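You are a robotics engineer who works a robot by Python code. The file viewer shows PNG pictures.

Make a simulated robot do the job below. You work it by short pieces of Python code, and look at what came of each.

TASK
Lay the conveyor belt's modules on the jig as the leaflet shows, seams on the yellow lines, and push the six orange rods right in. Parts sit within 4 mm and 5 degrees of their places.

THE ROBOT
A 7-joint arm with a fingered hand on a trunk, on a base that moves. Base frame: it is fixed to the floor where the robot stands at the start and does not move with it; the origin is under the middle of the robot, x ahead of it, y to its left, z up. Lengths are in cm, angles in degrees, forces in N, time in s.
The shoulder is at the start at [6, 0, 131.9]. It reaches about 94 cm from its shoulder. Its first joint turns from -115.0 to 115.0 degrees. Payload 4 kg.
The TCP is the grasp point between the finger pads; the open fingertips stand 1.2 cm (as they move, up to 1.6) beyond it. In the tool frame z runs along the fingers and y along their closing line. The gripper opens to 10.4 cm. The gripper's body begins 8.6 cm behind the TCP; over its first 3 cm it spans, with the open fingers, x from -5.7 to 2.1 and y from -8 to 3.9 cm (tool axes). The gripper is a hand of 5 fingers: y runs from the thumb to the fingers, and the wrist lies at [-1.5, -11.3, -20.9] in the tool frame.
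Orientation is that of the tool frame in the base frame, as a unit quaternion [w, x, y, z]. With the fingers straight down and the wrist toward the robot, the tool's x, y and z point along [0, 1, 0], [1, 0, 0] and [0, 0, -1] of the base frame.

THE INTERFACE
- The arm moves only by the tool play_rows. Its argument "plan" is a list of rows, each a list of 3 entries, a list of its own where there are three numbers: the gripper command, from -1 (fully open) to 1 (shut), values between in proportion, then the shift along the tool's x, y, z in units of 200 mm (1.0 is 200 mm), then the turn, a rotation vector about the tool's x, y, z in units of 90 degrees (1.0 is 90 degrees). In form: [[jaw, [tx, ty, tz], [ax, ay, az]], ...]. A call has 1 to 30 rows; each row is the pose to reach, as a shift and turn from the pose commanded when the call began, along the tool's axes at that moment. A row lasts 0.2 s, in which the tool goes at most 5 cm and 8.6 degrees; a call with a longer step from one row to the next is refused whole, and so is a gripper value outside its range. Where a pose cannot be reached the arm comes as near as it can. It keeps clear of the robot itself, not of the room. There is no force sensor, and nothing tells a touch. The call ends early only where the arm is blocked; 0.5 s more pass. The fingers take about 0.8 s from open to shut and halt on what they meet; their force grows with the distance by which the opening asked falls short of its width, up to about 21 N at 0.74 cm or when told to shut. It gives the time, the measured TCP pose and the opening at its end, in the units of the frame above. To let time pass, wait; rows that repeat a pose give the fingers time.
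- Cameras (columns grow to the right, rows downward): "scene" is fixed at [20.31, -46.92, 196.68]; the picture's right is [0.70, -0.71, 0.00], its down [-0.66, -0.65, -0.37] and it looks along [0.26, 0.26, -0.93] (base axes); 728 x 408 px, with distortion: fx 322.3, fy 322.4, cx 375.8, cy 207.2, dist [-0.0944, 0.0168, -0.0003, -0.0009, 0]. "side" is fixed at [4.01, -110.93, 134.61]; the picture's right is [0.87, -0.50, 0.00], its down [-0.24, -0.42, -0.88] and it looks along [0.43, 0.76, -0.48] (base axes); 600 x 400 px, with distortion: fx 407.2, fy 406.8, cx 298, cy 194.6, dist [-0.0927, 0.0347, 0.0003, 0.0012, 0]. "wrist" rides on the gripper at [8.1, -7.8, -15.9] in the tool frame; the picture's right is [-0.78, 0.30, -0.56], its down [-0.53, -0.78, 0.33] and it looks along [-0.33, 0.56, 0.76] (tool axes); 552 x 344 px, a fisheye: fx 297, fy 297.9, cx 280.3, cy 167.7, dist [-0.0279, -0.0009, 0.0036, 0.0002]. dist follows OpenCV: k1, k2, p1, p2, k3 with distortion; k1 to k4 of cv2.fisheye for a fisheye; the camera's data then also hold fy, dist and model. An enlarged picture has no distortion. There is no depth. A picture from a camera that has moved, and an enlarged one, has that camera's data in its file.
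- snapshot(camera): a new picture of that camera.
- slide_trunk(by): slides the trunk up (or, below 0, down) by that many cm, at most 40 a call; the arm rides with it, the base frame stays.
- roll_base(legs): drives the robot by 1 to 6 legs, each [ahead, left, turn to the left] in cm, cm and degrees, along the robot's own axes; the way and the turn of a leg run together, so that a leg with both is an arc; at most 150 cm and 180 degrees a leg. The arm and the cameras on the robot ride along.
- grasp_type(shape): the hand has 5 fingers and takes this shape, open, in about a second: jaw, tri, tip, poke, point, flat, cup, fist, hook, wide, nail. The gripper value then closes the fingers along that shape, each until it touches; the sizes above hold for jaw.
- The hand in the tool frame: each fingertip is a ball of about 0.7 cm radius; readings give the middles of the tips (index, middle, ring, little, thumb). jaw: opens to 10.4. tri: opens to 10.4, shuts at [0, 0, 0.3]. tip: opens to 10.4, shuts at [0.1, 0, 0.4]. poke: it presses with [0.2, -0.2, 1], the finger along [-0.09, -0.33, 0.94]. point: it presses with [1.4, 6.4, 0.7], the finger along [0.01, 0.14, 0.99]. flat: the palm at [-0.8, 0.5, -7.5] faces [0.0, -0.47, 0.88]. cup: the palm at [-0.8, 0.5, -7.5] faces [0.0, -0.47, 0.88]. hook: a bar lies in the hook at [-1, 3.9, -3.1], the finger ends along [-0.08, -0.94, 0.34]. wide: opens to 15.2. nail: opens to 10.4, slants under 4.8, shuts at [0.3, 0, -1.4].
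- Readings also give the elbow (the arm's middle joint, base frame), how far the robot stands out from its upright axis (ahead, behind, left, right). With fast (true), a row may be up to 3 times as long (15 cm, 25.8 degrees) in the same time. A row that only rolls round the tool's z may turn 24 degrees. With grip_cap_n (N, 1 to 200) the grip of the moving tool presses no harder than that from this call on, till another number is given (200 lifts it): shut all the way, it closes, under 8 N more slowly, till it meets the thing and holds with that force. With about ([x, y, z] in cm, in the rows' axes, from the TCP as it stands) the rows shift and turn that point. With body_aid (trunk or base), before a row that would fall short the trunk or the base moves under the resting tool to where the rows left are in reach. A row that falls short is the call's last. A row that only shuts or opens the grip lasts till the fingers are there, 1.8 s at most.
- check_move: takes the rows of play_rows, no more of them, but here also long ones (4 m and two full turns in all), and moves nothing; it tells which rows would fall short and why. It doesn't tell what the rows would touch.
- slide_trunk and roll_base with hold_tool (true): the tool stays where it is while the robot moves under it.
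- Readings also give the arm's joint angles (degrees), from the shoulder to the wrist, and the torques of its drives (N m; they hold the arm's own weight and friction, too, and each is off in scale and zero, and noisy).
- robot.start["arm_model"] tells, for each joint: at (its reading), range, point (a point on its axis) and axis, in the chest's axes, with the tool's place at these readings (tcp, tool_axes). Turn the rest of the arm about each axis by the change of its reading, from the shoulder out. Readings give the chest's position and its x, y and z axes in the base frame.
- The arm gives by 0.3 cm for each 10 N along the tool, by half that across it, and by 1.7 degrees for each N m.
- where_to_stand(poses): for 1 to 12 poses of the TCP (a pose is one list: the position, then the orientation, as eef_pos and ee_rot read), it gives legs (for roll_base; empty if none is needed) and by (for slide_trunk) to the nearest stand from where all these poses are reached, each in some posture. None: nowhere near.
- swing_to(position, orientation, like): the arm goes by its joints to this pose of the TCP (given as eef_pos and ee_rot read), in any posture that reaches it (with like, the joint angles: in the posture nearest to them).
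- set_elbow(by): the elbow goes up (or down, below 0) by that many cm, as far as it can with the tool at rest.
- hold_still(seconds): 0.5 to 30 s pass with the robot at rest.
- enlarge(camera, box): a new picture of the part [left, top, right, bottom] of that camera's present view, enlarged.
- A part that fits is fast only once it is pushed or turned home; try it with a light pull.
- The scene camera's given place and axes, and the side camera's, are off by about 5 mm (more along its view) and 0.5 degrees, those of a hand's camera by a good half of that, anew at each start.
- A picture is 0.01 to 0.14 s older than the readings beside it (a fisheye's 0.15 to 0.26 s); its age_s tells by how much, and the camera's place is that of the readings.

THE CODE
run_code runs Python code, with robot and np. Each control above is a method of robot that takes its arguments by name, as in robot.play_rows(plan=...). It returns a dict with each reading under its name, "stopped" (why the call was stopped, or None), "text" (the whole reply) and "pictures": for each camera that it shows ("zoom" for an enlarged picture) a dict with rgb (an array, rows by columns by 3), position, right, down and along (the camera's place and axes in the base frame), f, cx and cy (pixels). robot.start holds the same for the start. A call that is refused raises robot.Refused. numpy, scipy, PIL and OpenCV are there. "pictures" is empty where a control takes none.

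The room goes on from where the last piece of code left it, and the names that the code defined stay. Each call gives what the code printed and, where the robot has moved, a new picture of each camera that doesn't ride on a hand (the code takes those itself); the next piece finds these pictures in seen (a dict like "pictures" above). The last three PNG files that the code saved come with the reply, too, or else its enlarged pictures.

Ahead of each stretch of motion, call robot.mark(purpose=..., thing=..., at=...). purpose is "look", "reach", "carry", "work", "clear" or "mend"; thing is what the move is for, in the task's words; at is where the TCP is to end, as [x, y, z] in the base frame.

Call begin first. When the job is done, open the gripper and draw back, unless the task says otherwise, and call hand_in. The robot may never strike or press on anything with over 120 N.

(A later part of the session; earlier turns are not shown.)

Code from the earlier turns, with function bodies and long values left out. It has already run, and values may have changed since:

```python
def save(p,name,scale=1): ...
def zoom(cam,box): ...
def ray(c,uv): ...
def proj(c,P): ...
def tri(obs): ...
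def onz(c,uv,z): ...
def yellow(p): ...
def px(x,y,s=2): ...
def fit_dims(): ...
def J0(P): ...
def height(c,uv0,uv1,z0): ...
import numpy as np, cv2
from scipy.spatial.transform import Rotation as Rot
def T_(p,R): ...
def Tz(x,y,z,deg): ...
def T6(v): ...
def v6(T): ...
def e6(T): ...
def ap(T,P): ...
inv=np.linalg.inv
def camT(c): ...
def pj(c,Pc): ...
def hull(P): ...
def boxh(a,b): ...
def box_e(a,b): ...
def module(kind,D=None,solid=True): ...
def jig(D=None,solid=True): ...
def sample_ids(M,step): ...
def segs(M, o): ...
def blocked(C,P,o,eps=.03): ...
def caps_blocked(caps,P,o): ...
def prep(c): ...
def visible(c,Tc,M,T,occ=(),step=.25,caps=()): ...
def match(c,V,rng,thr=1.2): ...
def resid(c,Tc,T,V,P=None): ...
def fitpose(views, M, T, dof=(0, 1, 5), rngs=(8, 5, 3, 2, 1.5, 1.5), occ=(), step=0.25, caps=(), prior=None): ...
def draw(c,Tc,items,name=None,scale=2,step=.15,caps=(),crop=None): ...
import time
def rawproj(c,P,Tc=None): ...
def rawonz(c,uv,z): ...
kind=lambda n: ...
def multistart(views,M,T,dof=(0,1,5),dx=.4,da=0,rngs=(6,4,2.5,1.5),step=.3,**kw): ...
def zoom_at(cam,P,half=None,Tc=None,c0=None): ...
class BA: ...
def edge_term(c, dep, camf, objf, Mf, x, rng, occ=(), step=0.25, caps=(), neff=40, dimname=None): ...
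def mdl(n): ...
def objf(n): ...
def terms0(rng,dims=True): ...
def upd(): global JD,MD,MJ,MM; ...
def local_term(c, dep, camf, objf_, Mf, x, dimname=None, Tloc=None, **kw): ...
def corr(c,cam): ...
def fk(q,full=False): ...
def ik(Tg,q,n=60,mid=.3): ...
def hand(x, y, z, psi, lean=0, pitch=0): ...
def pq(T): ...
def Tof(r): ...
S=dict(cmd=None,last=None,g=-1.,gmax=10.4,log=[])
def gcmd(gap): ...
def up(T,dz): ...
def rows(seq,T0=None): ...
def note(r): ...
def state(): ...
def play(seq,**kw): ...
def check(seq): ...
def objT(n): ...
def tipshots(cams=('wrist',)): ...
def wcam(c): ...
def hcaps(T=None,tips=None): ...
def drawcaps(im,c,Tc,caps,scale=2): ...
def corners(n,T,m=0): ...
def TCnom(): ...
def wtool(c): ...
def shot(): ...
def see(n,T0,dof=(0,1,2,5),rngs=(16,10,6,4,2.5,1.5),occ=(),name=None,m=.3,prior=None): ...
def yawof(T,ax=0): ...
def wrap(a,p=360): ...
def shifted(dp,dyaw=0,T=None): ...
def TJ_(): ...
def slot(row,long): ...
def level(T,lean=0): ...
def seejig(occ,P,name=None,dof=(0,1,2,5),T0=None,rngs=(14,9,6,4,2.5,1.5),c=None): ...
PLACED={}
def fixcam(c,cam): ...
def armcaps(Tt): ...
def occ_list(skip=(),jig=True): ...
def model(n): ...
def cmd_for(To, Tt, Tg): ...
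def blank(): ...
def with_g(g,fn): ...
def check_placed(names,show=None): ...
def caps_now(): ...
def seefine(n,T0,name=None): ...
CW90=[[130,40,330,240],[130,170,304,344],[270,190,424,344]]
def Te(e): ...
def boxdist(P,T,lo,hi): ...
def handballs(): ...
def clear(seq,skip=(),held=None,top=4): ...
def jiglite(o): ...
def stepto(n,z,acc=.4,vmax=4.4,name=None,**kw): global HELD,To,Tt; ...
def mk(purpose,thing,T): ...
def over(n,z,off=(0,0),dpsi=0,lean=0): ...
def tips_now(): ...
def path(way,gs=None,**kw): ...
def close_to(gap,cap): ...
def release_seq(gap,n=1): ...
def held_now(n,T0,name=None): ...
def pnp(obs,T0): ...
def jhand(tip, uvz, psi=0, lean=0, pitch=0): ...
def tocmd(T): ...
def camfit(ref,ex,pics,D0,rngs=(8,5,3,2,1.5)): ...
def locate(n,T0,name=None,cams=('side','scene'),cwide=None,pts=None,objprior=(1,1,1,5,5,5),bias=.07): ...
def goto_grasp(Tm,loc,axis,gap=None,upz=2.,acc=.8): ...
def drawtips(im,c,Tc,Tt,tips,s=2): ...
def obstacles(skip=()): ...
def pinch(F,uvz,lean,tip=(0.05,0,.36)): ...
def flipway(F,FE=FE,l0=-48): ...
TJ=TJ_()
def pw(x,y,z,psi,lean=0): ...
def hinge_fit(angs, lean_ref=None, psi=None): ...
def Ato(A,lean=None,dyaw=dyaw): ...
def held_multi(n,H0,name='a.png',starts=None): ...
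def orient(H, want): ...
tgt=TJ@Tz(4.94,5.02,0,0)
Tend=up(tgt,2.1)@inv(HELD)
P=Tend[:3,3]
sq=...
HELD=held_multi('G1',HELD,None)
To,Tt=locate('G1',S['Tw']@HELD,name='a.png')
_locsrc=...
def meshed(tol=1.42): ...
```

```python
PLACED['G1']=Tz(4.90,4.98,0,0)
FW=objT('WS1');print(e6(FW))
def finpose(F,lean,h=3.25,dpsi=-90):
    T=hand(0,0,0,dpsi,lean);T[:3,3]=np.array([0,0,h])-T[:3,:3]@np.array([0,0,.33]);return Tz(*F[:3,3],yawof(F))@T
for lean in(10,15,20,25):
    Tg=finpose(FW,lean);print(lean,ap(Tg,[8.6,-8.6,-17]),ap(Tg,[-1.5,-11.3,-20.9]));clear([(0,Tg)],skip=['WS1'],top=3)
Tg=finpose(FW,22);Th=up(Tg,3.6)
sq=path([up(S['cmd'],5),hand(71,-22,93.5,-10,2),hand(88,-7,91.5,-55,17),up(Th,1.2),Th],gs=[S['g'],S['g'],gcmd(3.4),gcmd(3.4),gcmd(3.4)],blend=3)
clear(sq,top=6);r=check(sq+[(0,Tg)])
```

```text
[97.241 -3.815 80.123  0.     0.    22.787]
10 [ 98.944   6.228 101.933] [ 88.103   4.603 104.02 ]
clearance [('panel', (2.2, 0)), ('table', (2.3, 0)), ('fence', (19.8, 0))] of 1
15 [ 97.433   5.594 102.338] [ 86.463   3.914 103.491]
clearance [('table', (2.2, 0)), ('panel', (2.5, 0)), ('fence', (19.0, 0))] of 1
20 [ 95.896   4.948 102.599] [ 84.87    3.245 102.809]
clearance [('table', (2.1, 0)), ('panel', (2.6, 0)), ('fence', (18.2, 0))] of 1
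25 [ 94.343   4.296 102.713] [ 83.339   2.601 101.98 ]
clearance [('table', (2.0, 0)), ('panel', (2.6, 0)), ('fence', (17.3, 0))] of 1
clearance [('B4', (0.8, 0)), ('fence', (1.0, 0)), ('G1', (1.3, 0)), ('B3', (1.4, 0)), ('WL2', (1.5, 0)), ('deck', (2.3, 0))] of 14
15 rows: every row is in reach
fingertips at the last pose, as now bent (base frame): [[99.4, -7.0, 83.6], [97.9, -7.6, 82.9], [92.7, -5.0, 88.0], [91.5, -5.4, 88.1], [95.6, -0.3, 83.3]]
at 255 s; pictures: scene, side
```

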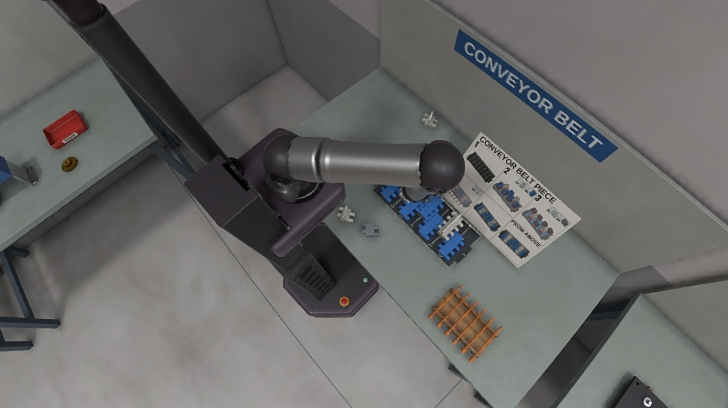

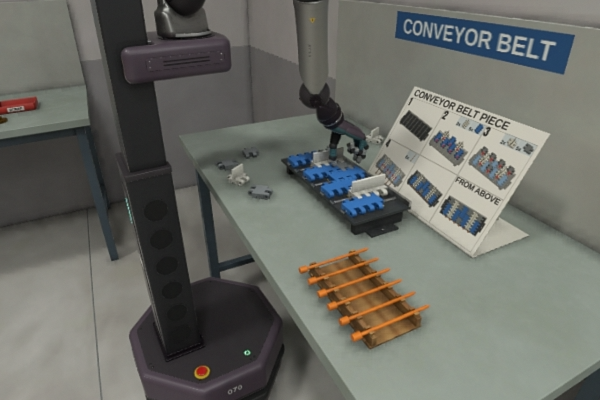

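```python
LE=16;Tg=finpose(FW,LE,3.1);Th=up(Tg,3.8)
sq=path([up(S['cmd'],5),hand(71,-22,93.5,-10,2),hand(88,-7,91.5,-55,14),up(Th,1.2),Th],gs=[S['g'],S['g'],gcmd(3.4),gcmd(3.4),gcmd(3.4)],blend=3)
clear(sq,top=9);r=check(sq+[(0,Tg)]);assert 'every row is in reach' in r['text']
mk('reach','short white module',Tg)
play(sq);time.sleep(.3);shot();Tm=seefine('WS1',FW,'a.png');print(S['last']['fingertips'],S['last']['elbow'])
o=check_placed(['B1','WL2','G2','B4','G1','B3'])
```

```text
clearance [('B4', (0.8, 0)), ('fence', (1.0, 0)), ('G1', (1.3, 0)), ('B3', (1.4, 0)), ('WL2', (1.4, 0)), ('deck', (2.3, 0)), ('panel', (2.5, 12)), ('WS1fin', (3.2, 13)), ('WL2fin', (3.2, 3))] of 14
15 rows: every row is in reach
fingertips at the last pose, as now bent (base frame): [[99.4, -6.9, 83.4], [97.8, -7.6, 82.9], [93.2, -4.8, 88.3], [92.0, -5.2, 88.6], [95.6, -0.3, 83.2]]
t 259.5 stop None pos [97.01, -3.99, 87.16] err [-0.147 -0.14  -0.18 ] [ 0.027  0.291 -0.171] gap 3.42 q [5.9, 87.3, 28.9, 62.2, 77.8, -50.3, -32.6] chest [26.42, -5.71, 131.62]
WS1 [97.347 -3.892 79.984 -0.097 -0.187 22.702] {'n': 267, 'inl': 0.72, 'rms': 0.36, 'sc': 151.5545553830197}
[[0.86, 2.38, 0.38], [-0.86, 2.39, 0.44], [-2.53, -0.74, -5.45], [-3.63, -0.87, -6.23], [-0.02, -2.56, 0.41]] [66.61, -9.44, 133.5]
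B1 [-2.651 15.011  0.019  0.045 -0.02   0.116] {'n': 788, 'inl': 0.88, 'rms': 0.28, 'sc': 588.4446177842548}
WL2 [ 2.431  9.992 -0.021  0.164 -0.11   0.458] {'n': 732, 'inl': 0.88, 'rms': 0.3, 'sc': 562.4388791234052}
G2 [ 4.908 15.014 -0.04   0.212 -0.065  1.012] {'n': 255, 'inl': 0.85, 'rms': 0.3, 'sc': 186.476881385422}
B4 [-2.612  5.038 -0.005  0.116  0.038 -0.048] {'n': 805, 'inl': 0.83, 'rms': 0.34, 'sc': 545.8331279363922}
G1 [4.849 4.943 0.01  0.139 0.114 0.182] {'n': 269, 'inl': 0.91, 'rms': 0.25, 'sc': 222.1677934608363}
B3 [ 2.44   0.001 -0.006  0.151 -0.037  0.452] {'n': 647, 'inl': 0.85, 'rms': 0.27, 'sc': 485.5241009425602}
at 260 s; pictures: scene, side, a.png
```

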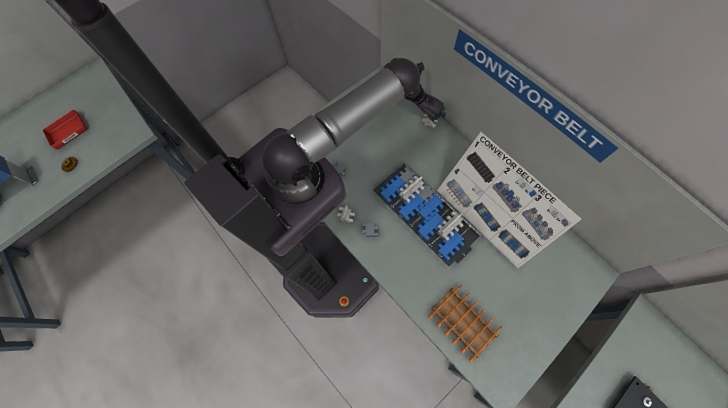

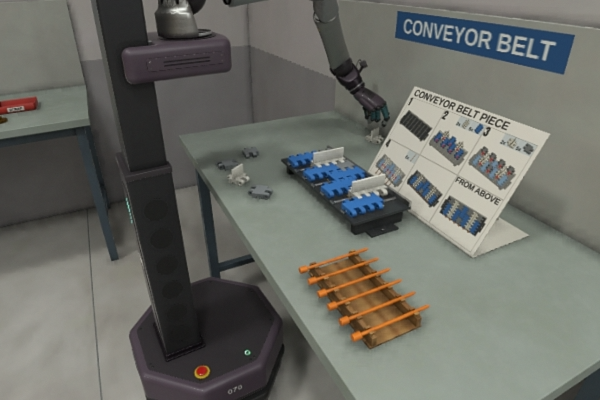

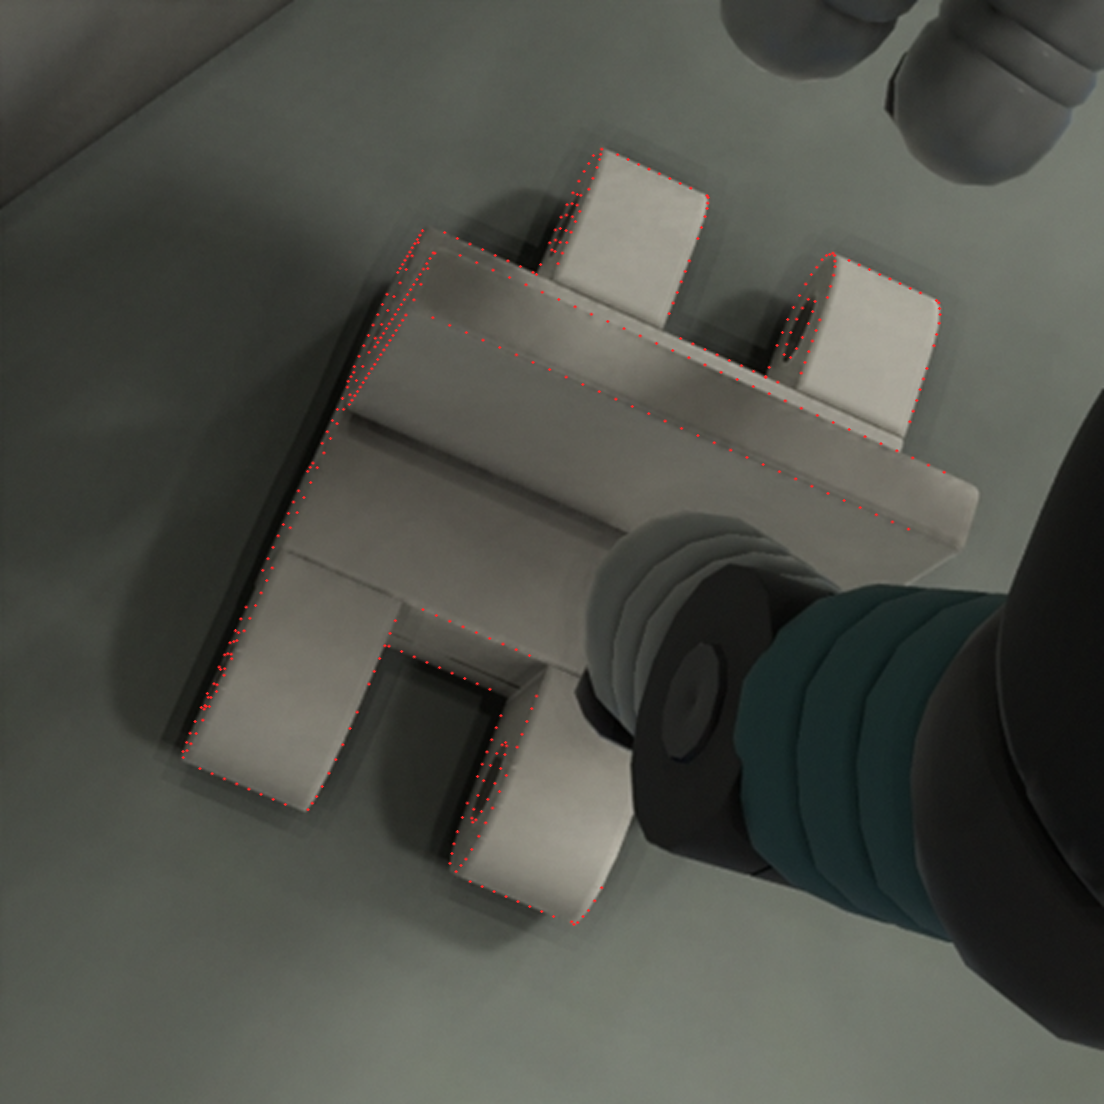

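```python
for n,T in o.items(): PLACED[n]=Tz(T[0,3],T[1,3],0,yawof(T))
Tg=finpose(Tm,LE,3.15);dp=Tg[:3,3]-S['Tw'][:3,3];dy=wrap(yawof(Tg,1)-yawof(S['Tw'],1));print(dp,dy)
T1=shifted(dp,dy);play(path([up(T1,1.8),T1],acc=.8,blend=1.5,vend=.5))
close_to(0,12)
mk('carry','short white module',TJ@Tz(-5.1,10,3.4,0))
H0=inv(Tg)@Tm
play(path([shifted([-.4,0,1.5])],acc=.3,vmax=1.))
time.sleep(.3);shot();HELD=held_multi('WS1',H0);print(S['last']['fingertips'])
```

```text
[ 0.037  0.012 -3.697] 0.03532928279557268
t 261.1 stop None pos [97.12, -3.87, 83.56] err [-0.074 -0.032 -0.083] [ 0.026  0.291 -0.206] gap 3.42 q [4.5, 92.5, 28.1, 56.9, 76.9, -48.9, -32.3] chest [26.42, -5.7, 131.62]
t 263.4 stop None pos [97.13, -3.86, 83.55] err [-0.064 -0.022 -0.093] [ 0.026  0.291 -0.206] gap 0.2 q [4.5, 92.5, 28.1, 56.8, 76.9, -48.9, -32.3] chest [26.42, -5.71, 131.62]
[[0.82, 0.46, 0.42], [-0.97, 0.41, 0.42], [-2.57, -0.67, -6.19], [-3.59, -0.81, -6.8], [0.02, -1.11, 0.21]]
t 264.8 stop None pos [96.71, -3.89, 85.15] err [-0.084 -0.052  0.007] [ 0.026  0.291 -0.206] gap 0.16 q [5.2, 89.8, 28.2, 60.4, 76.8, -49.5, -31.3] chest [26.42, -5.71, 131.62]
{'n': 179, 'inl': 0.56, 'rms': 0.39, 'sc': 71.09678898426611} in tool [  -0.919   -0.704    3.768 -165.085  -14.951    2.328]
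[[0.91, 0.5, 0.4], [-0.97, 0.41, 0.42], [-2.5, -0.51, -6.55], [-3.67, -0.5, -7.02], [-0.08, -1.09, 0.27]]
at 265 s; pictures: scene, side, a.png
```

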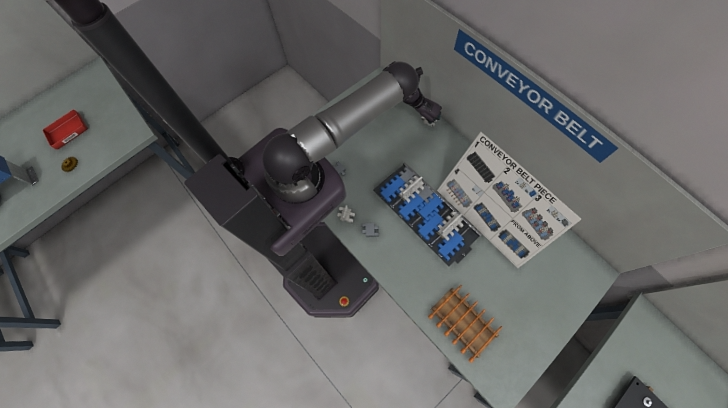

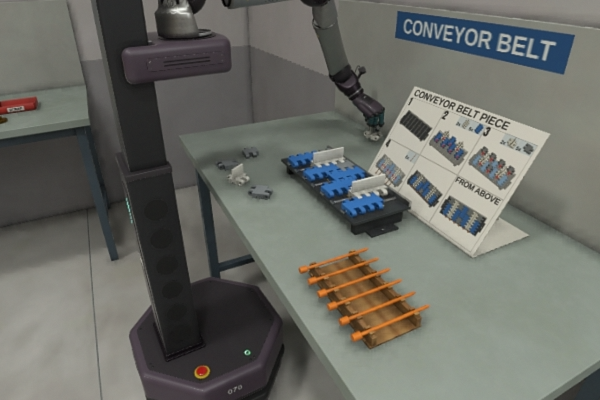

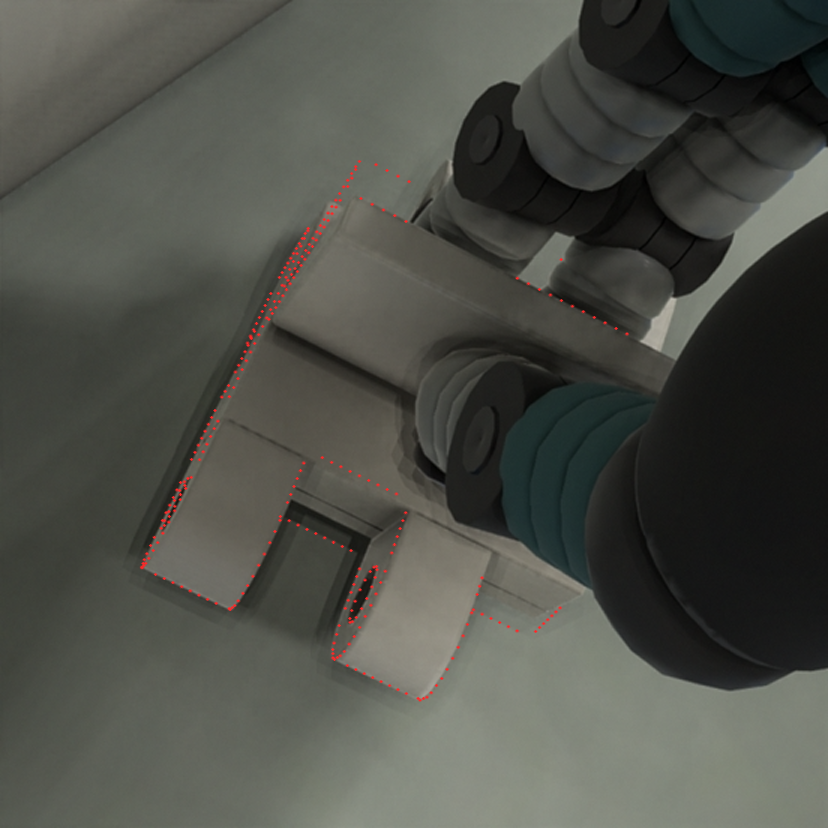

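```python
def held_joint(n,H0,starts,name=True):
    w=S['w'];T0=S['Tw']@H0;P=corners(n,T0,.6);c=zoom_at('wrist',P,Tc=wcam(w),c0=w);cp=caps_now();M=model(n);best=None
    fx=[(zoom_at(cam,P),cam) for cam in('side','scene')];acp=armcaps(S['Tw']);vs=[(cf,fixcam(cf,cam)) for cf,cam in fx];oc=occ_list([n]);oc=[o for o in oc if np.linalg.norm(o[1][:3,3]-T0[:3,3])<14]
    for d in starts:
        T,i=fitpose(vs,M,S['Tw']@T6(np.array(d,float))@H0,dof=range(6),rngs=(12,8,5,3,2,1.5),caps=acp,occ=oc)
        if best is None or i['sc']>best[1]['sc']:best=(T,i)
    Tf,i=best;print('fixed',i,e6(inv(S['Tw'])@Tf));best=None
    for d in([0,0,0],[.15,0,0],[-.15,0,0],[0,.15,0],[0,-.15,0],[0,0,.15],[0,0,-.15]):
        T,i=fitpose([(c,wcam(c))],M,T_(d,np.eye(3))@Tf,dof=range(6),rngs=(14,9,6,4,2.5,1.5),caps=cp,prior=[.3,.3,.3,1.5,1.5,1.5])
        if best is None or i['sc']>best[1]['sc']:best=(T,i)
    T,i=best;H=inv(S['Tw'])@T;print('wrist',i,e6(H))
    if name: draw(c,wcam(c),[(M,T)],'a.png',1.3,caps=cp);draw(*vs[0],[(M,Tf)],'b.png',1.5,caps=acp)
    return H
print(e6(H0))
HELD=held_joint('WS1',H0,[(0,y,0,r,0,0) for y in(-.3,-.6) for r in(-10,-4,2,8)])
```

```text
[ -0.868   0.      3.358 179.903 -15.813   0.   ]
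fixed {'n': 312, 'inl': 0.86, 'rms': 0.34, 'sc': 221.18146077580877} [  -0.808   -0.4      3.366 -178.616  -14.219    2.286]
wrist {'n': 189, 'inl': 0.79, 'rms': 0.34, 'sc': 112.06266518566684} [  -0.838   -0.389    3.445 -178.546  -13.739    2.001]
at 265 s; pictures: a.png, b.png
```

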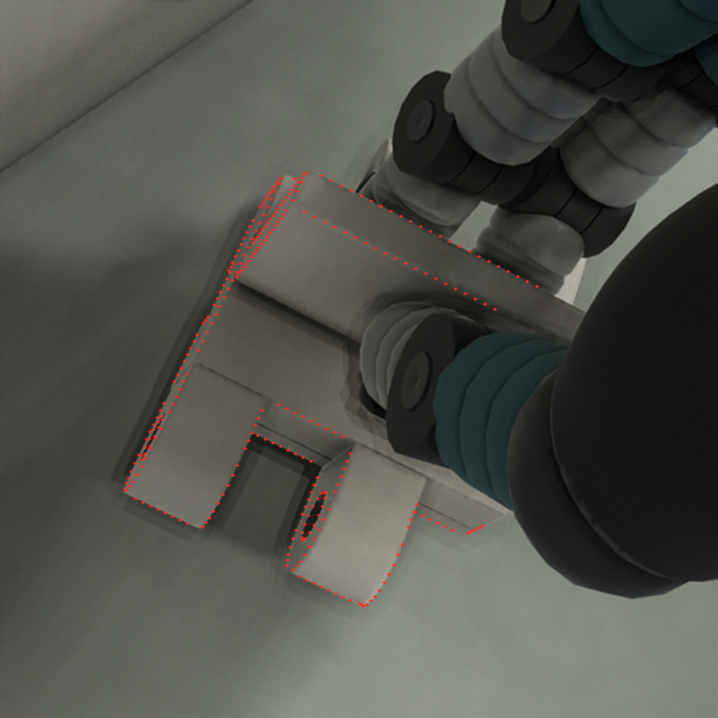

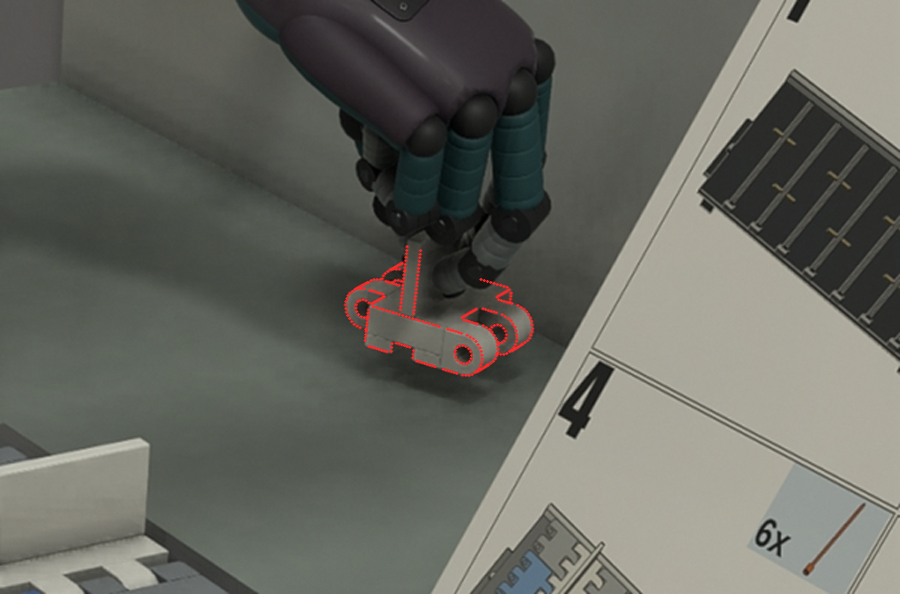

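```python
HELD=orient(HELD,-93)
tgt=TJ@Tz(-5.13,10.02,0,0);Tend=up(tgt,2.2)@inv(HELD);print(e6(Tend),yawof(Tend,1))
Tmid=Tend.copy();Tmid[:3,3]+=[17.5,17,4.2]
sq=path([shifted([-3,0,4]),Tmid],vmax=3.0,wmax=5,acc=.4,blend=3);clear(sq,skip=['WS1'],held=('WS1',HELD),top=4);r=check(sq)
ps=[pq(Tend),pq(over('G3',1.5)),pq(over('G4',1.5,dpsi=180)),pq(over('G5',1.5)),pq(over('WS2',3.2,dpsi=-90)),pq(jhand([0,0,0],[5,-15,2.8],0)),pq(hand(41,-76.2,83.2,-93.4)),pq(jhand([0,0,0],[-17,12.5,1.1],-90)),pq(jhand([0,0,0],[-22,12.5,1.1],-90))]
CHn=T_([8.5,-23,132],np.eye(3));q=np.array([40,90,40,100,40,-50,-50.])
for p in ps:
    T=T_(p[:3],Rot.from_quat([p[4],p[5],p[6],p[3]]).as_matrix());qq,e=ik(inv(CHn)@T,q,n=120);print(p[:3],qq.round(0),round(e,2))
```

```text
[ 58.004 -20.796  90.344 178.016 -13.674  -0.952] -91.42164560207965
clearance [('table', (1.4, 0)), ('panel', (2.8, 0)), ('fence', (7.1, 13)), ('deck', (8.1, 13))] of 16
16 rows: every row is in reach
fingertips at the last pose, as now bent (base frame): [[76.4, -4.4, 94.4], [74.6, -4.2, 93.9], [71.5, -3.0, 100.3], [70.2, -3.0, 100.5], [75.6, -2.7, 94.2]]
[58.0042, -20.7963, 90.3441] [ -3.  73.  21.  98.  91. -61.   8.] 0.0
[52.8179, 6.9503, 81.62] [-33.  84.  17.  89.  59. -46. -24.] 0.0
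[42.5247, 1.7455, 81.62] [-24.  94.  40.  80. 104. -76.   9.] 0.0
[43.8927, -20.0362, 81.62] [ 31.  86.  12. 115. -43. -37. -39.] 0.0
[41.7402, -9.126, 83.32] [-30.  81.  17. 108.  84. -54.  12.] 0.0
[66.655, -46.0985, 87.3876] [ 48.  79.  24.  82. -13.  -8. -33.] 0.0
[41.0, -76.2, 83.2] [ 40.  88. -27.  72.  61.  -4.  -4.] 0.0
[46.3076, -17.3542, 85.6876] [ -3.  80.  27. 103.  96. -63.   8.] 0.0
[41.3162, -17.0606, 85.6876] [ -7.  80.  25. 110.  95. -60.  17.] 0.0
at 265 s; pictures: scene, side
```

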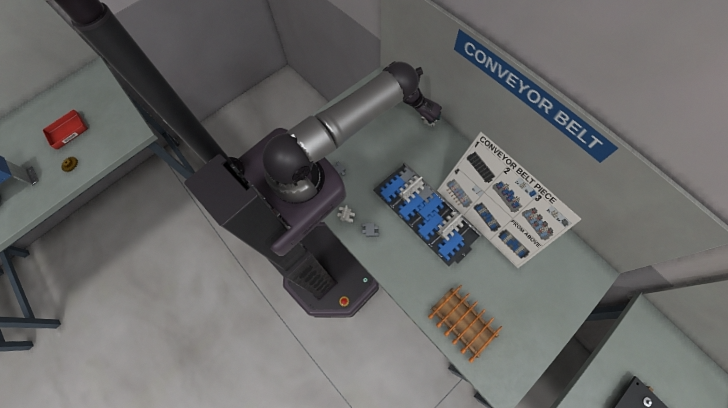

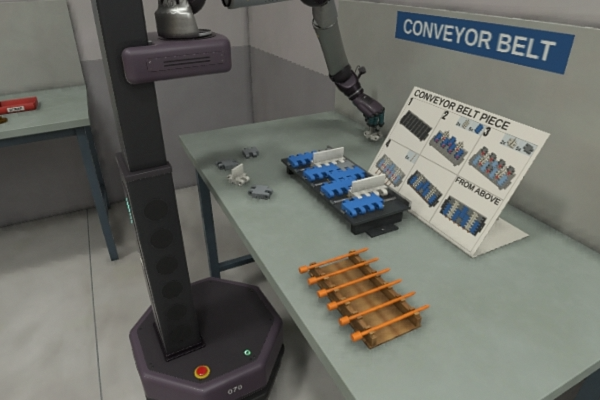

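```python
play(sq);b0=S['last']['robot x, y, heading'];T0_=S['T'].copy()
r=robot.roll_base(legs=[[-17.5,-17,0]]);note(r);b1=r['robot x, y, heading'];print(b0,b1,r['stopped'])
S['cmd']=shifted(S['T'][:3,3]-T0_[:3,3],wrap(yawof(S['T'],1)-yawof(T0_,1)));state()
time.sleep(.3);shot();HELD=held_joint('WS1',HELD,[(0,0,0,0,0,0)])
```

```text
t 268.4 stop None pos [75.62, -3.86, 94.6] err [ 0.116 -0.064  0.056] [-0.096  0.106  0.023] gap 0.16 q [6.6, 69.6, 32.6, 103.3, 87.3, -70.2, 5.0] chest [26.38, -5.8, 131.75]
[25.76, -5.87, -0.2] [8.87, -23.17, -0.0] None
t 270.6 stop None pos [58.18, -21.1, 94.54] err [ 0.116 -0.064  0.056] [-0.082  0.104  0.023] gap 0.15 q [6.6, 69.6, 32.6, 103.3, 87.3, -70.2, 5.1] chest [8.98, -23.07, 131.7]
fixed {'n': 263, 'inl': 0.76, 'rms': 0.36, 'sc': 156.2784065308834} [  -0.773   -0.308    3.453 -177.838  -13.294    1.268]
wrist {'n': 186, 'inl': 0.82, 'rms': 0.35, 'sc': 116.81058390094579} [  -0.822   -0.41     3.447 -177.974  -13.728    1.107]
at 271 s; pictures: scene, side, a.png, b.png
```

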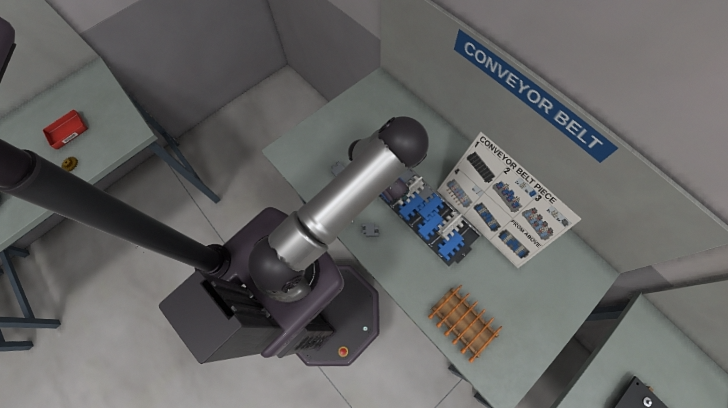

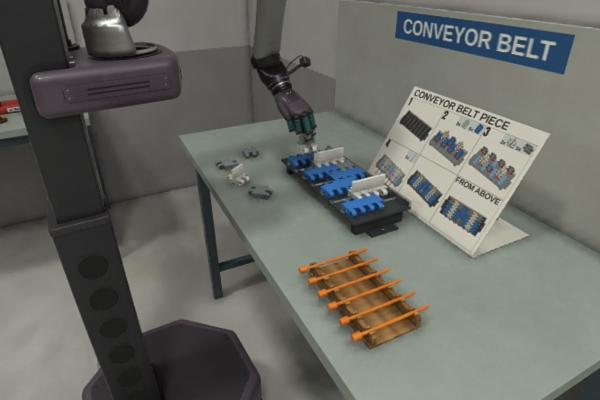

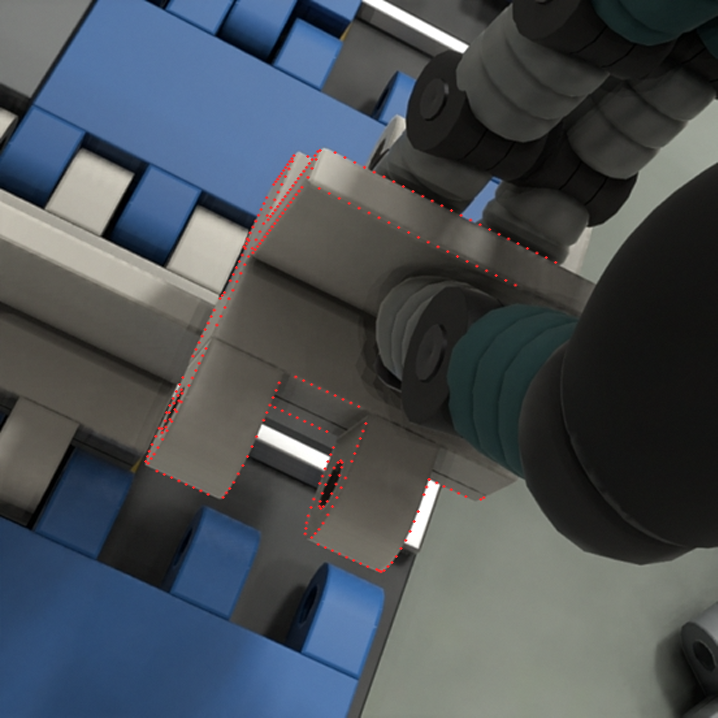

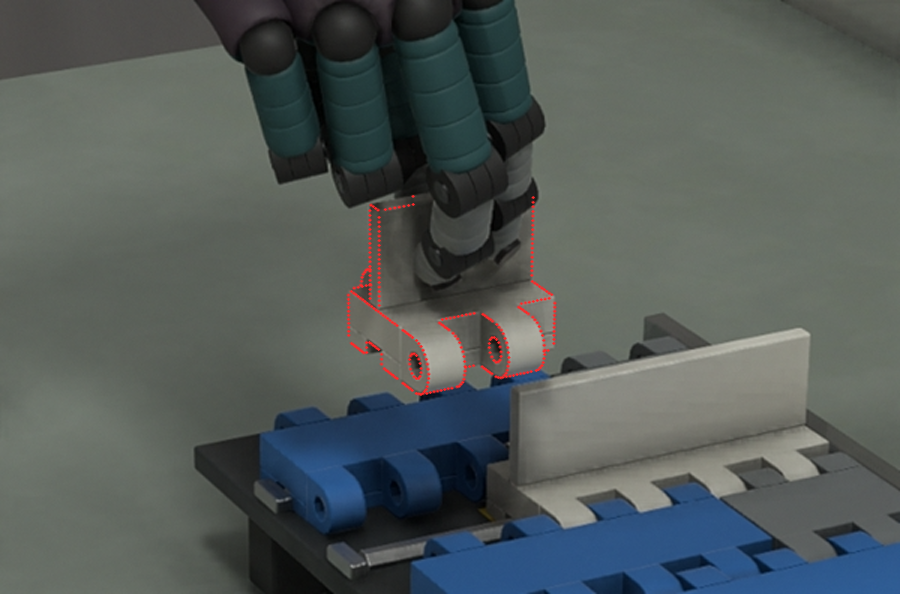

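```python
To,Tt=locate('WS1',S['Tw']@HELD,cwide=CW90)
tgt=TJ@Tz(-5.25,10.02,0,0);HELD=inv(Tt)@To
play(path([cmd_for(To,Tt,up(TJ@Tz(-5.45,10.02,0,0),5.0)),cmd_for(To,Tt,up(TJ@Tz(-5.35,10.02,0,0),2.6)),cmd_for(To,Tt,up(TJ@Tz(-5.16,10.02,0,0),1.85))],acc=.3,vmax=1.,wmax=2,blend=.5,vend=.15))
time.sleep(.3);shot();To,Tt=locate('WS1',S['Tw']@HELD,name='a.png',cwide=CW90)
```

```text
wrist [-4.631  9.739  6.344  0.309  0.223  0.815] 0.79 cam [ 0.189 -0.058 -0.038  0.037  0.049  0.15 ] 0.65 
 fixed [-4.757  9.709  6.454  0.271 -0.142  0.555] 300 0.74 [('held', 215, 0.81), ('side', 242, 0.71), ('scene', 59, 0.81)]
  WS1 in jig [-4.699  9.733  6.386  0.122  0.143  0.762] | in tool [  -0.909   -0.384    3.456 -178.119  -13.655    1.139] | tool-cmd [ 0.433 -0.062  0.074] tips [[0.91, 0.5, 0.4], [-0.9, 0.36, 0.41], [-2.53, -0.41, -6.44], [-3.68, -0.46, -7.1], [-0.09, -1.17, 0.2]]
t 273.1 stop None pos [57.76, -20.71, 89.96] err [ 0.134 -0.002  0.012] [0.002 0.343 0.2  ] gap 0.15 q [4.3, 76.3, 30.1, 99.2, 84.8, -69.0, 8.4] chest [9.0, -23.07, 131.7]
 wrist [-5.255  9.974  1.966  0.193  0.151  0.246] 0.82 cam [-0.09  -0.145  0.156  0.087  0.254  0.027] 0.59 
 fixed [-5.247  9.988  1.954  0.099 -0.001  0.006] 290 0.82 [('held', 221, 0.79), ('side', 230, 0.8), ('scene', 59, 0.9)]
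  WS1 in jig [-5.256  9.98   1.963  0.167  0.128  0.218] | in tool [  -0.846   -0.39     3.523 -178.011  -13.432    1.109] | tool-cmd [ 0.263 -0.11   0.238] tips [[0.91, 0.5, 0.4], [-0.9, 0.36, 0.41], [-2.53, -0.41, -6.44], [-3.68, -0.46, -7.1], [-0.09, -1.17, 0.2]]
at 273 s; pictures: scene, side, a.png
```

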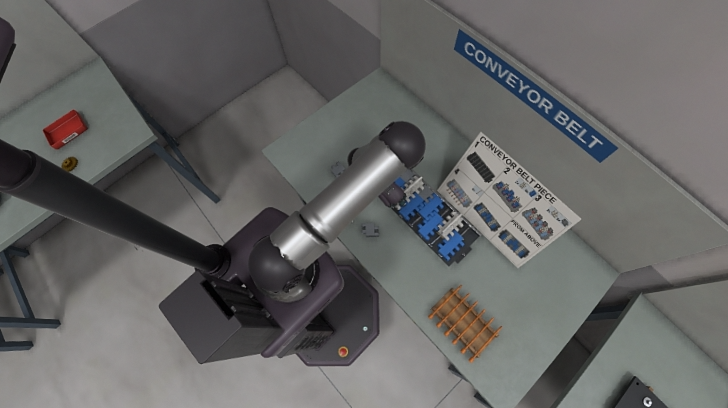

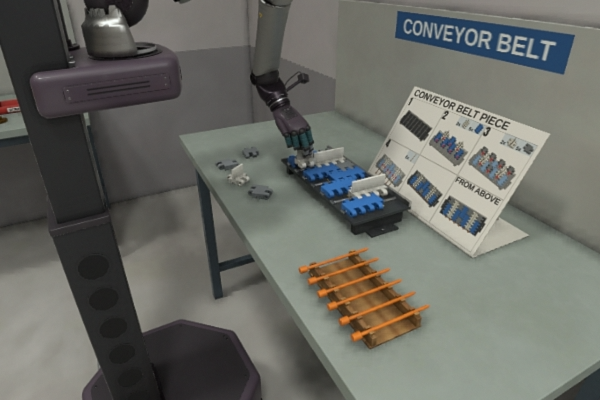

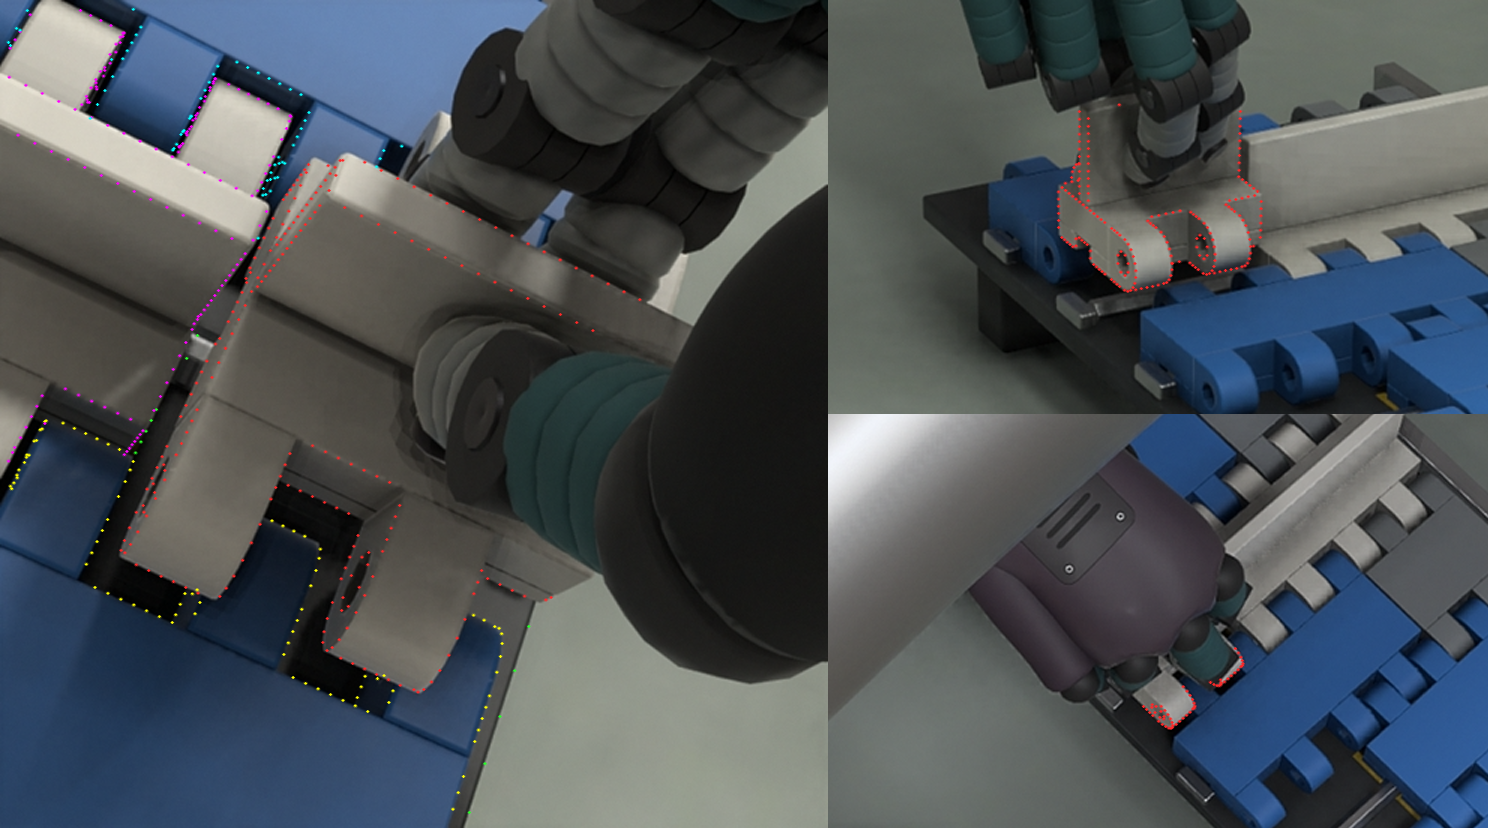

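```python
HELD=inv(Tt)@To;tgt=TJ@Tz(-5.12,10.02,0,0)
play(path([cmd_for(To,Tt,up(tgt,1.7)),cmd_for(To,Tt,up(tgt,.9))],acc=.15,vmax=.4,wmax=1.5,blend=.1))
time.sleep(.3);shot();To,Tt=locate('WS1',S['Tw']@HELD,name='a.png',cwide=CW90)
if meshed(1.2):
    HELD=inv(Tt)@To;tgt=TJ@Tz(-5.02,10.02,0,0)
    play(path([cmd_for(To,Tt,up(tgt,.6)),cmd_for(To,Tt,up(tgt,-.02))],acc=.15,vmax=.4,wmax=1.5,blend=.1))
    time.sleep(.3);shot();To,Tt=locate('WS1',S['Tw']@HELD,name='a.png',cwide=CW90)
```

```text
t 274.4 stop None pos [57.81, -20.82, 88.96] err [ 0.044 -0.154  0.073] [-0.234  0.105 -0.085] gap 0.13 q [3.6, 77.9, 29.4, 97.6, 84.5, -69.1, 9.1] chest [9.0, -23.07, 131.7]
 wrist [-5.095  9.919  1.039  0.139  0.95  -0.779] 0.72 cam [ 0.042 -0.146  0.383 -0.005  0.239  0.111] 0.58 
 fixed [-5.052  9.952  0.928 -0.15   0.135 -0.531] 249 0.87 [('held', 193, 0.74), ('side', 196, 0.82), ('scene', 56, 0.93)]
  WS1 in jig [-5.079  9.935  0.992  0.063  0.034 -0.278] | in tool [  -0.908   -0.42     3.563 -177.736  -13.72     1.105] | tool-cmd [ 0.321 -0.212  0.384] tips [[0.91, 0.5, 0.4], [-0.9, 0.36, 0.41], [-2.53, -0.41, -6.44], [-3.68, -0.46, -7.1], [-0.02, -1.11, 0.28]]
meshed True
t 275.7 stop None pos [57.9, -20.57, 87.92] err [0.065 0.006 0.044] [-0.263  0.363 -0.496] gap 0.15 q [3.1, 79.3, 29.0, 96.4, 84.1, -68.9, 9.4] chest [8.98, -23.09, 131.71]
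 wrist [-5.126 10.054  0.081 -0.313  0.839  0.008] 0.95 cam [-0.021 -0.11   0.23  -0.05   0.213  0.11 ] 0.57 
 fixed [-5.081 10.066  0.022 -0.417  0.433 -0.026] 201 0.76 [('held', 143, 0.88), ('side', 163, 0.79), ('scene', 38, 0.84)]
  WS1 in jig [-5.112 10.052  0.059 -0.346  0.67   0.057] | in tool [  -0.877   -0.385    3.54  -177.992  -14.295    0.827] | tool-cmd [ 0.207 -0.142  0.432] tips [[0.91, 0.5, 0.4], [-0.9, 0.36, 0.41], [-2.53, -0.41, -6.44], [-3.68, -0.46, -7.1], [0.04, -1.17, 0.12]]
at 276 s; pictures: scene, side, a.png
```

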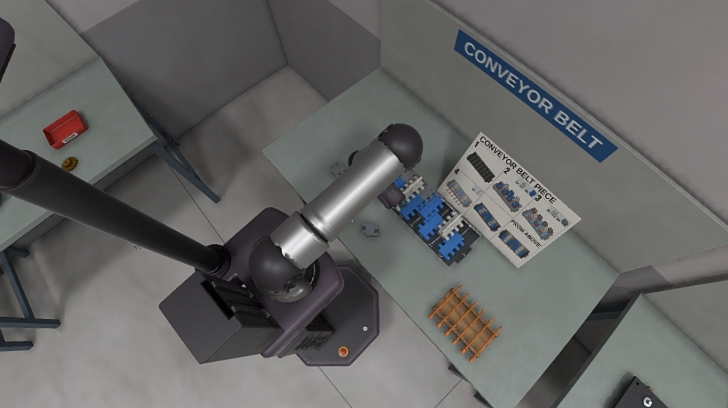

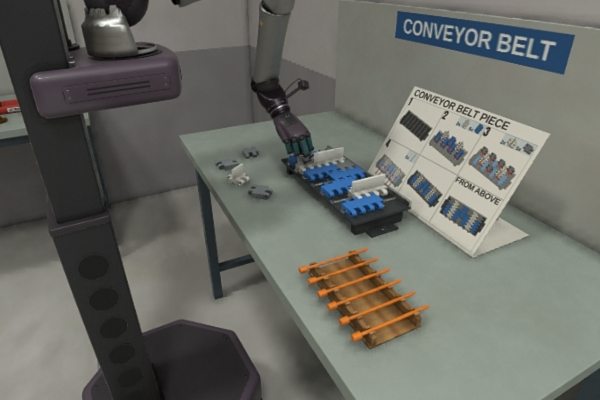

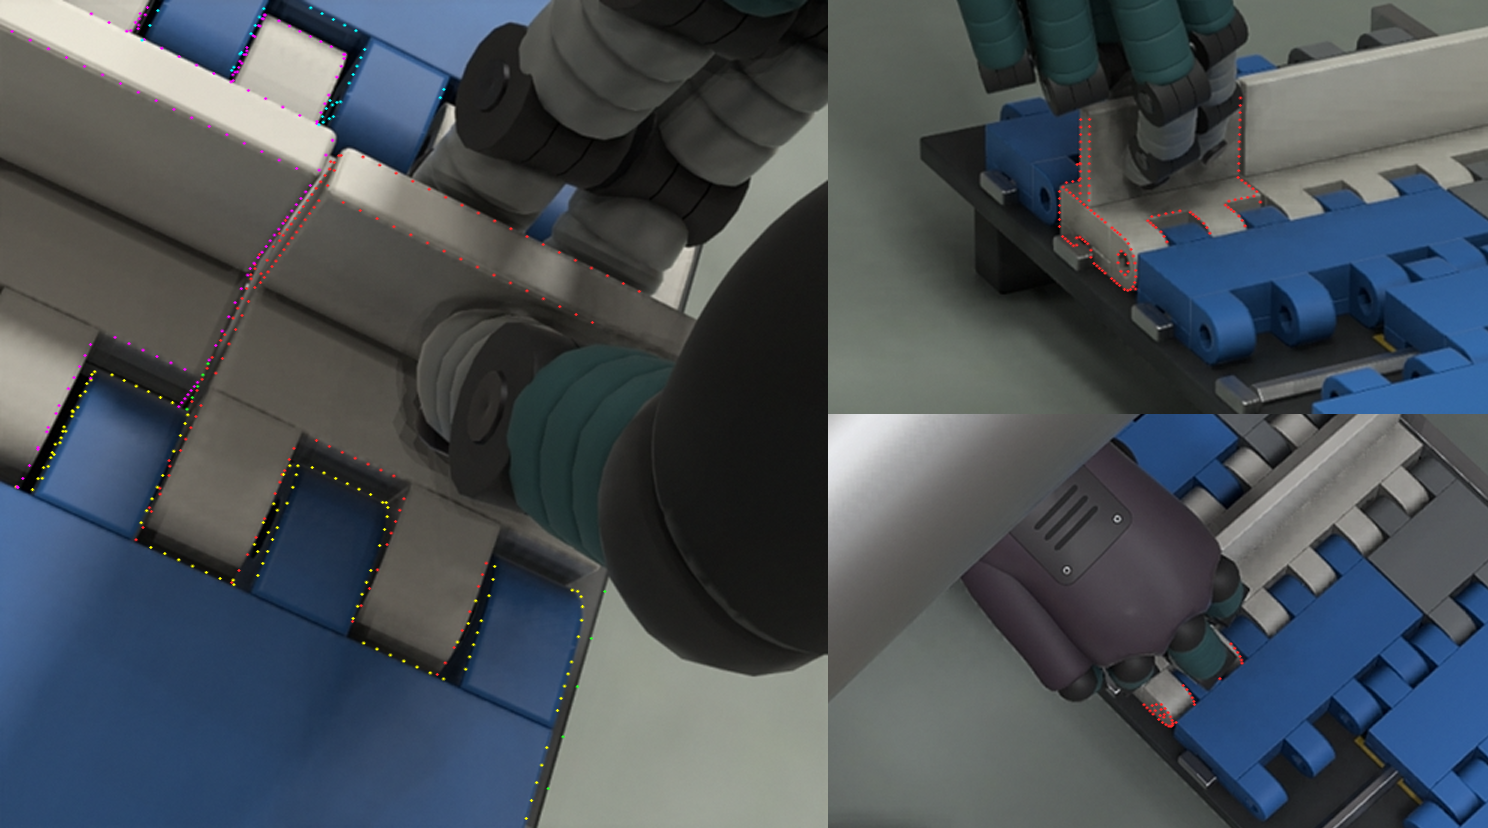

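```python
mk('clear','short white module',up(S['cmd'],5))
play([(gcmd(3.),S['cmd'].copy())]);PLACED['WS1']=Tz(-5.09,10.04,0,0)
time.sleep(.2);shot()
Th=over('G3',5.);Tg=over('G3',1.5);print(yawof(Th,1))
mk('reach','short grey module',Tg)
sq=path([up(S['cmd'],3.8),hand(56,-8,91.8,-55,6),up(Th,1.8),Th],gs=[S['g'],gcmd(6.5),gcmd(6.5),gcmd(6.5)],blend=2.5)
clear(sq,top=6);r=check(sq);assert 'every row is in reach' in r['text']
play(sq);time.sleep(.3);shot();Tm=seefine('G3',objT('G3'),'a.png');print(S['last']['fingertips'])
o=check_placed(['B1','WL2','WS1','B4','B3','B5','WL1','B2'])
```

```text
t 277.4 stop None pos [57.87, -20.53, 87.97] err [0.035 0.046 0.094] [-0.165  0.25  -0.366] gap 3.11 q [3.1, 79.5, 29.0, 96.3, 84.0, -68.8, 9.4] chest [8.99, -23.06, 131.7]
-6.923570992830946
clearance [('B1', (1.2, 0)), ('WS1', (1.2, 0)), ('WS1fin', (1.2, 0)), ('B4', (1.2, 0)), ('WL2fin', (1.9, 0)), ('WL2', (2.2, 0))] of 16
16 rows: every row is in reach
fingertips at the last pose, as now bent (base frame): [[55.2, 7.4, 84.7], [55.0, 5.8, 84.7], [52.0, 4.5, 90.7], [51.8, 3.3, 91.4], [50.7, 7.2, 84.8]]
t 281.2 stop None pos [52.86, 6.86, 85.1] err [ 0.042 -0.09  -0.02 ] [-0.066  0.248  0.029] gap 6.36 q [-22.2, 82.3, 30.1, 94.7, 56.2, -55.6, -33.3] chest [8.96, -22.91, 131.82]
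G3 [52.936  7.058 80.016  0.291  0.1   -6.753] {'n': 206, 'inl': 0.82, 'rms': 0.35, 'sc': 121.63676715285305}
[[0.88, 3.87, 0.38], [-0.73, 3.84, 0.3], [-2.52, -0.7, -5.55], [-3.55, -0.72, -6.15], [0.01, -4.06, 0.25]]
B1 [-2.646 15.025  0.011  0.138  0.039 -0.035] {'n': 590, 'inl': 0.88, 'rms': 0.29, 'sc': 440.4772593622102}
WL2 [ 2.432  9.994 -0.02   0.147 -0.027  0.413] {'n': 659, 'inl': 0.9, 'rms': 0.29, 'sc': 518.826290874988}
WS1 [-5.079 10.033  0.017  0.172 -0.258  0.126] {'n': 521, 'inl': 0.82, 'rms': 0.31, 'sc': 371.87843274318817}
B4 [-2.61   5.041 -0.006  0.19   0.044 -0.029] {'n': 753, 'inl': 0.84, 'rms': 0.35, 'sc': 512.3768584932657}
B3 [ 2.441  0.002 -0.006  0.155 -0.026  0.444] {'n': 652, 'inl': 0.85, 'rms': 0.26, 'sc': 490.43563995435136}
B5 [-2.644 -5.015  0.013  0.057 -0.087  0.455] {'n': 771, 'inl': 0.83, 'rms': 0.32, 'sc': 531.9240246257334}
WL1 [  2.462 -10.015   0.004   0.209  -0.09    0.454] {'n': 911, 'inl': 0.85, 'rms': 0.33, 'sc': 659.6153889260299}
B2 [ -2.568 -15.019   0.003   0.07   -0.026  -0.008] {'n': 893, 'inl': 0.84, 'rms': 0.32, 'sc': 628.3392058967117}
at 281 s; pictures: scene, side, a.png
```

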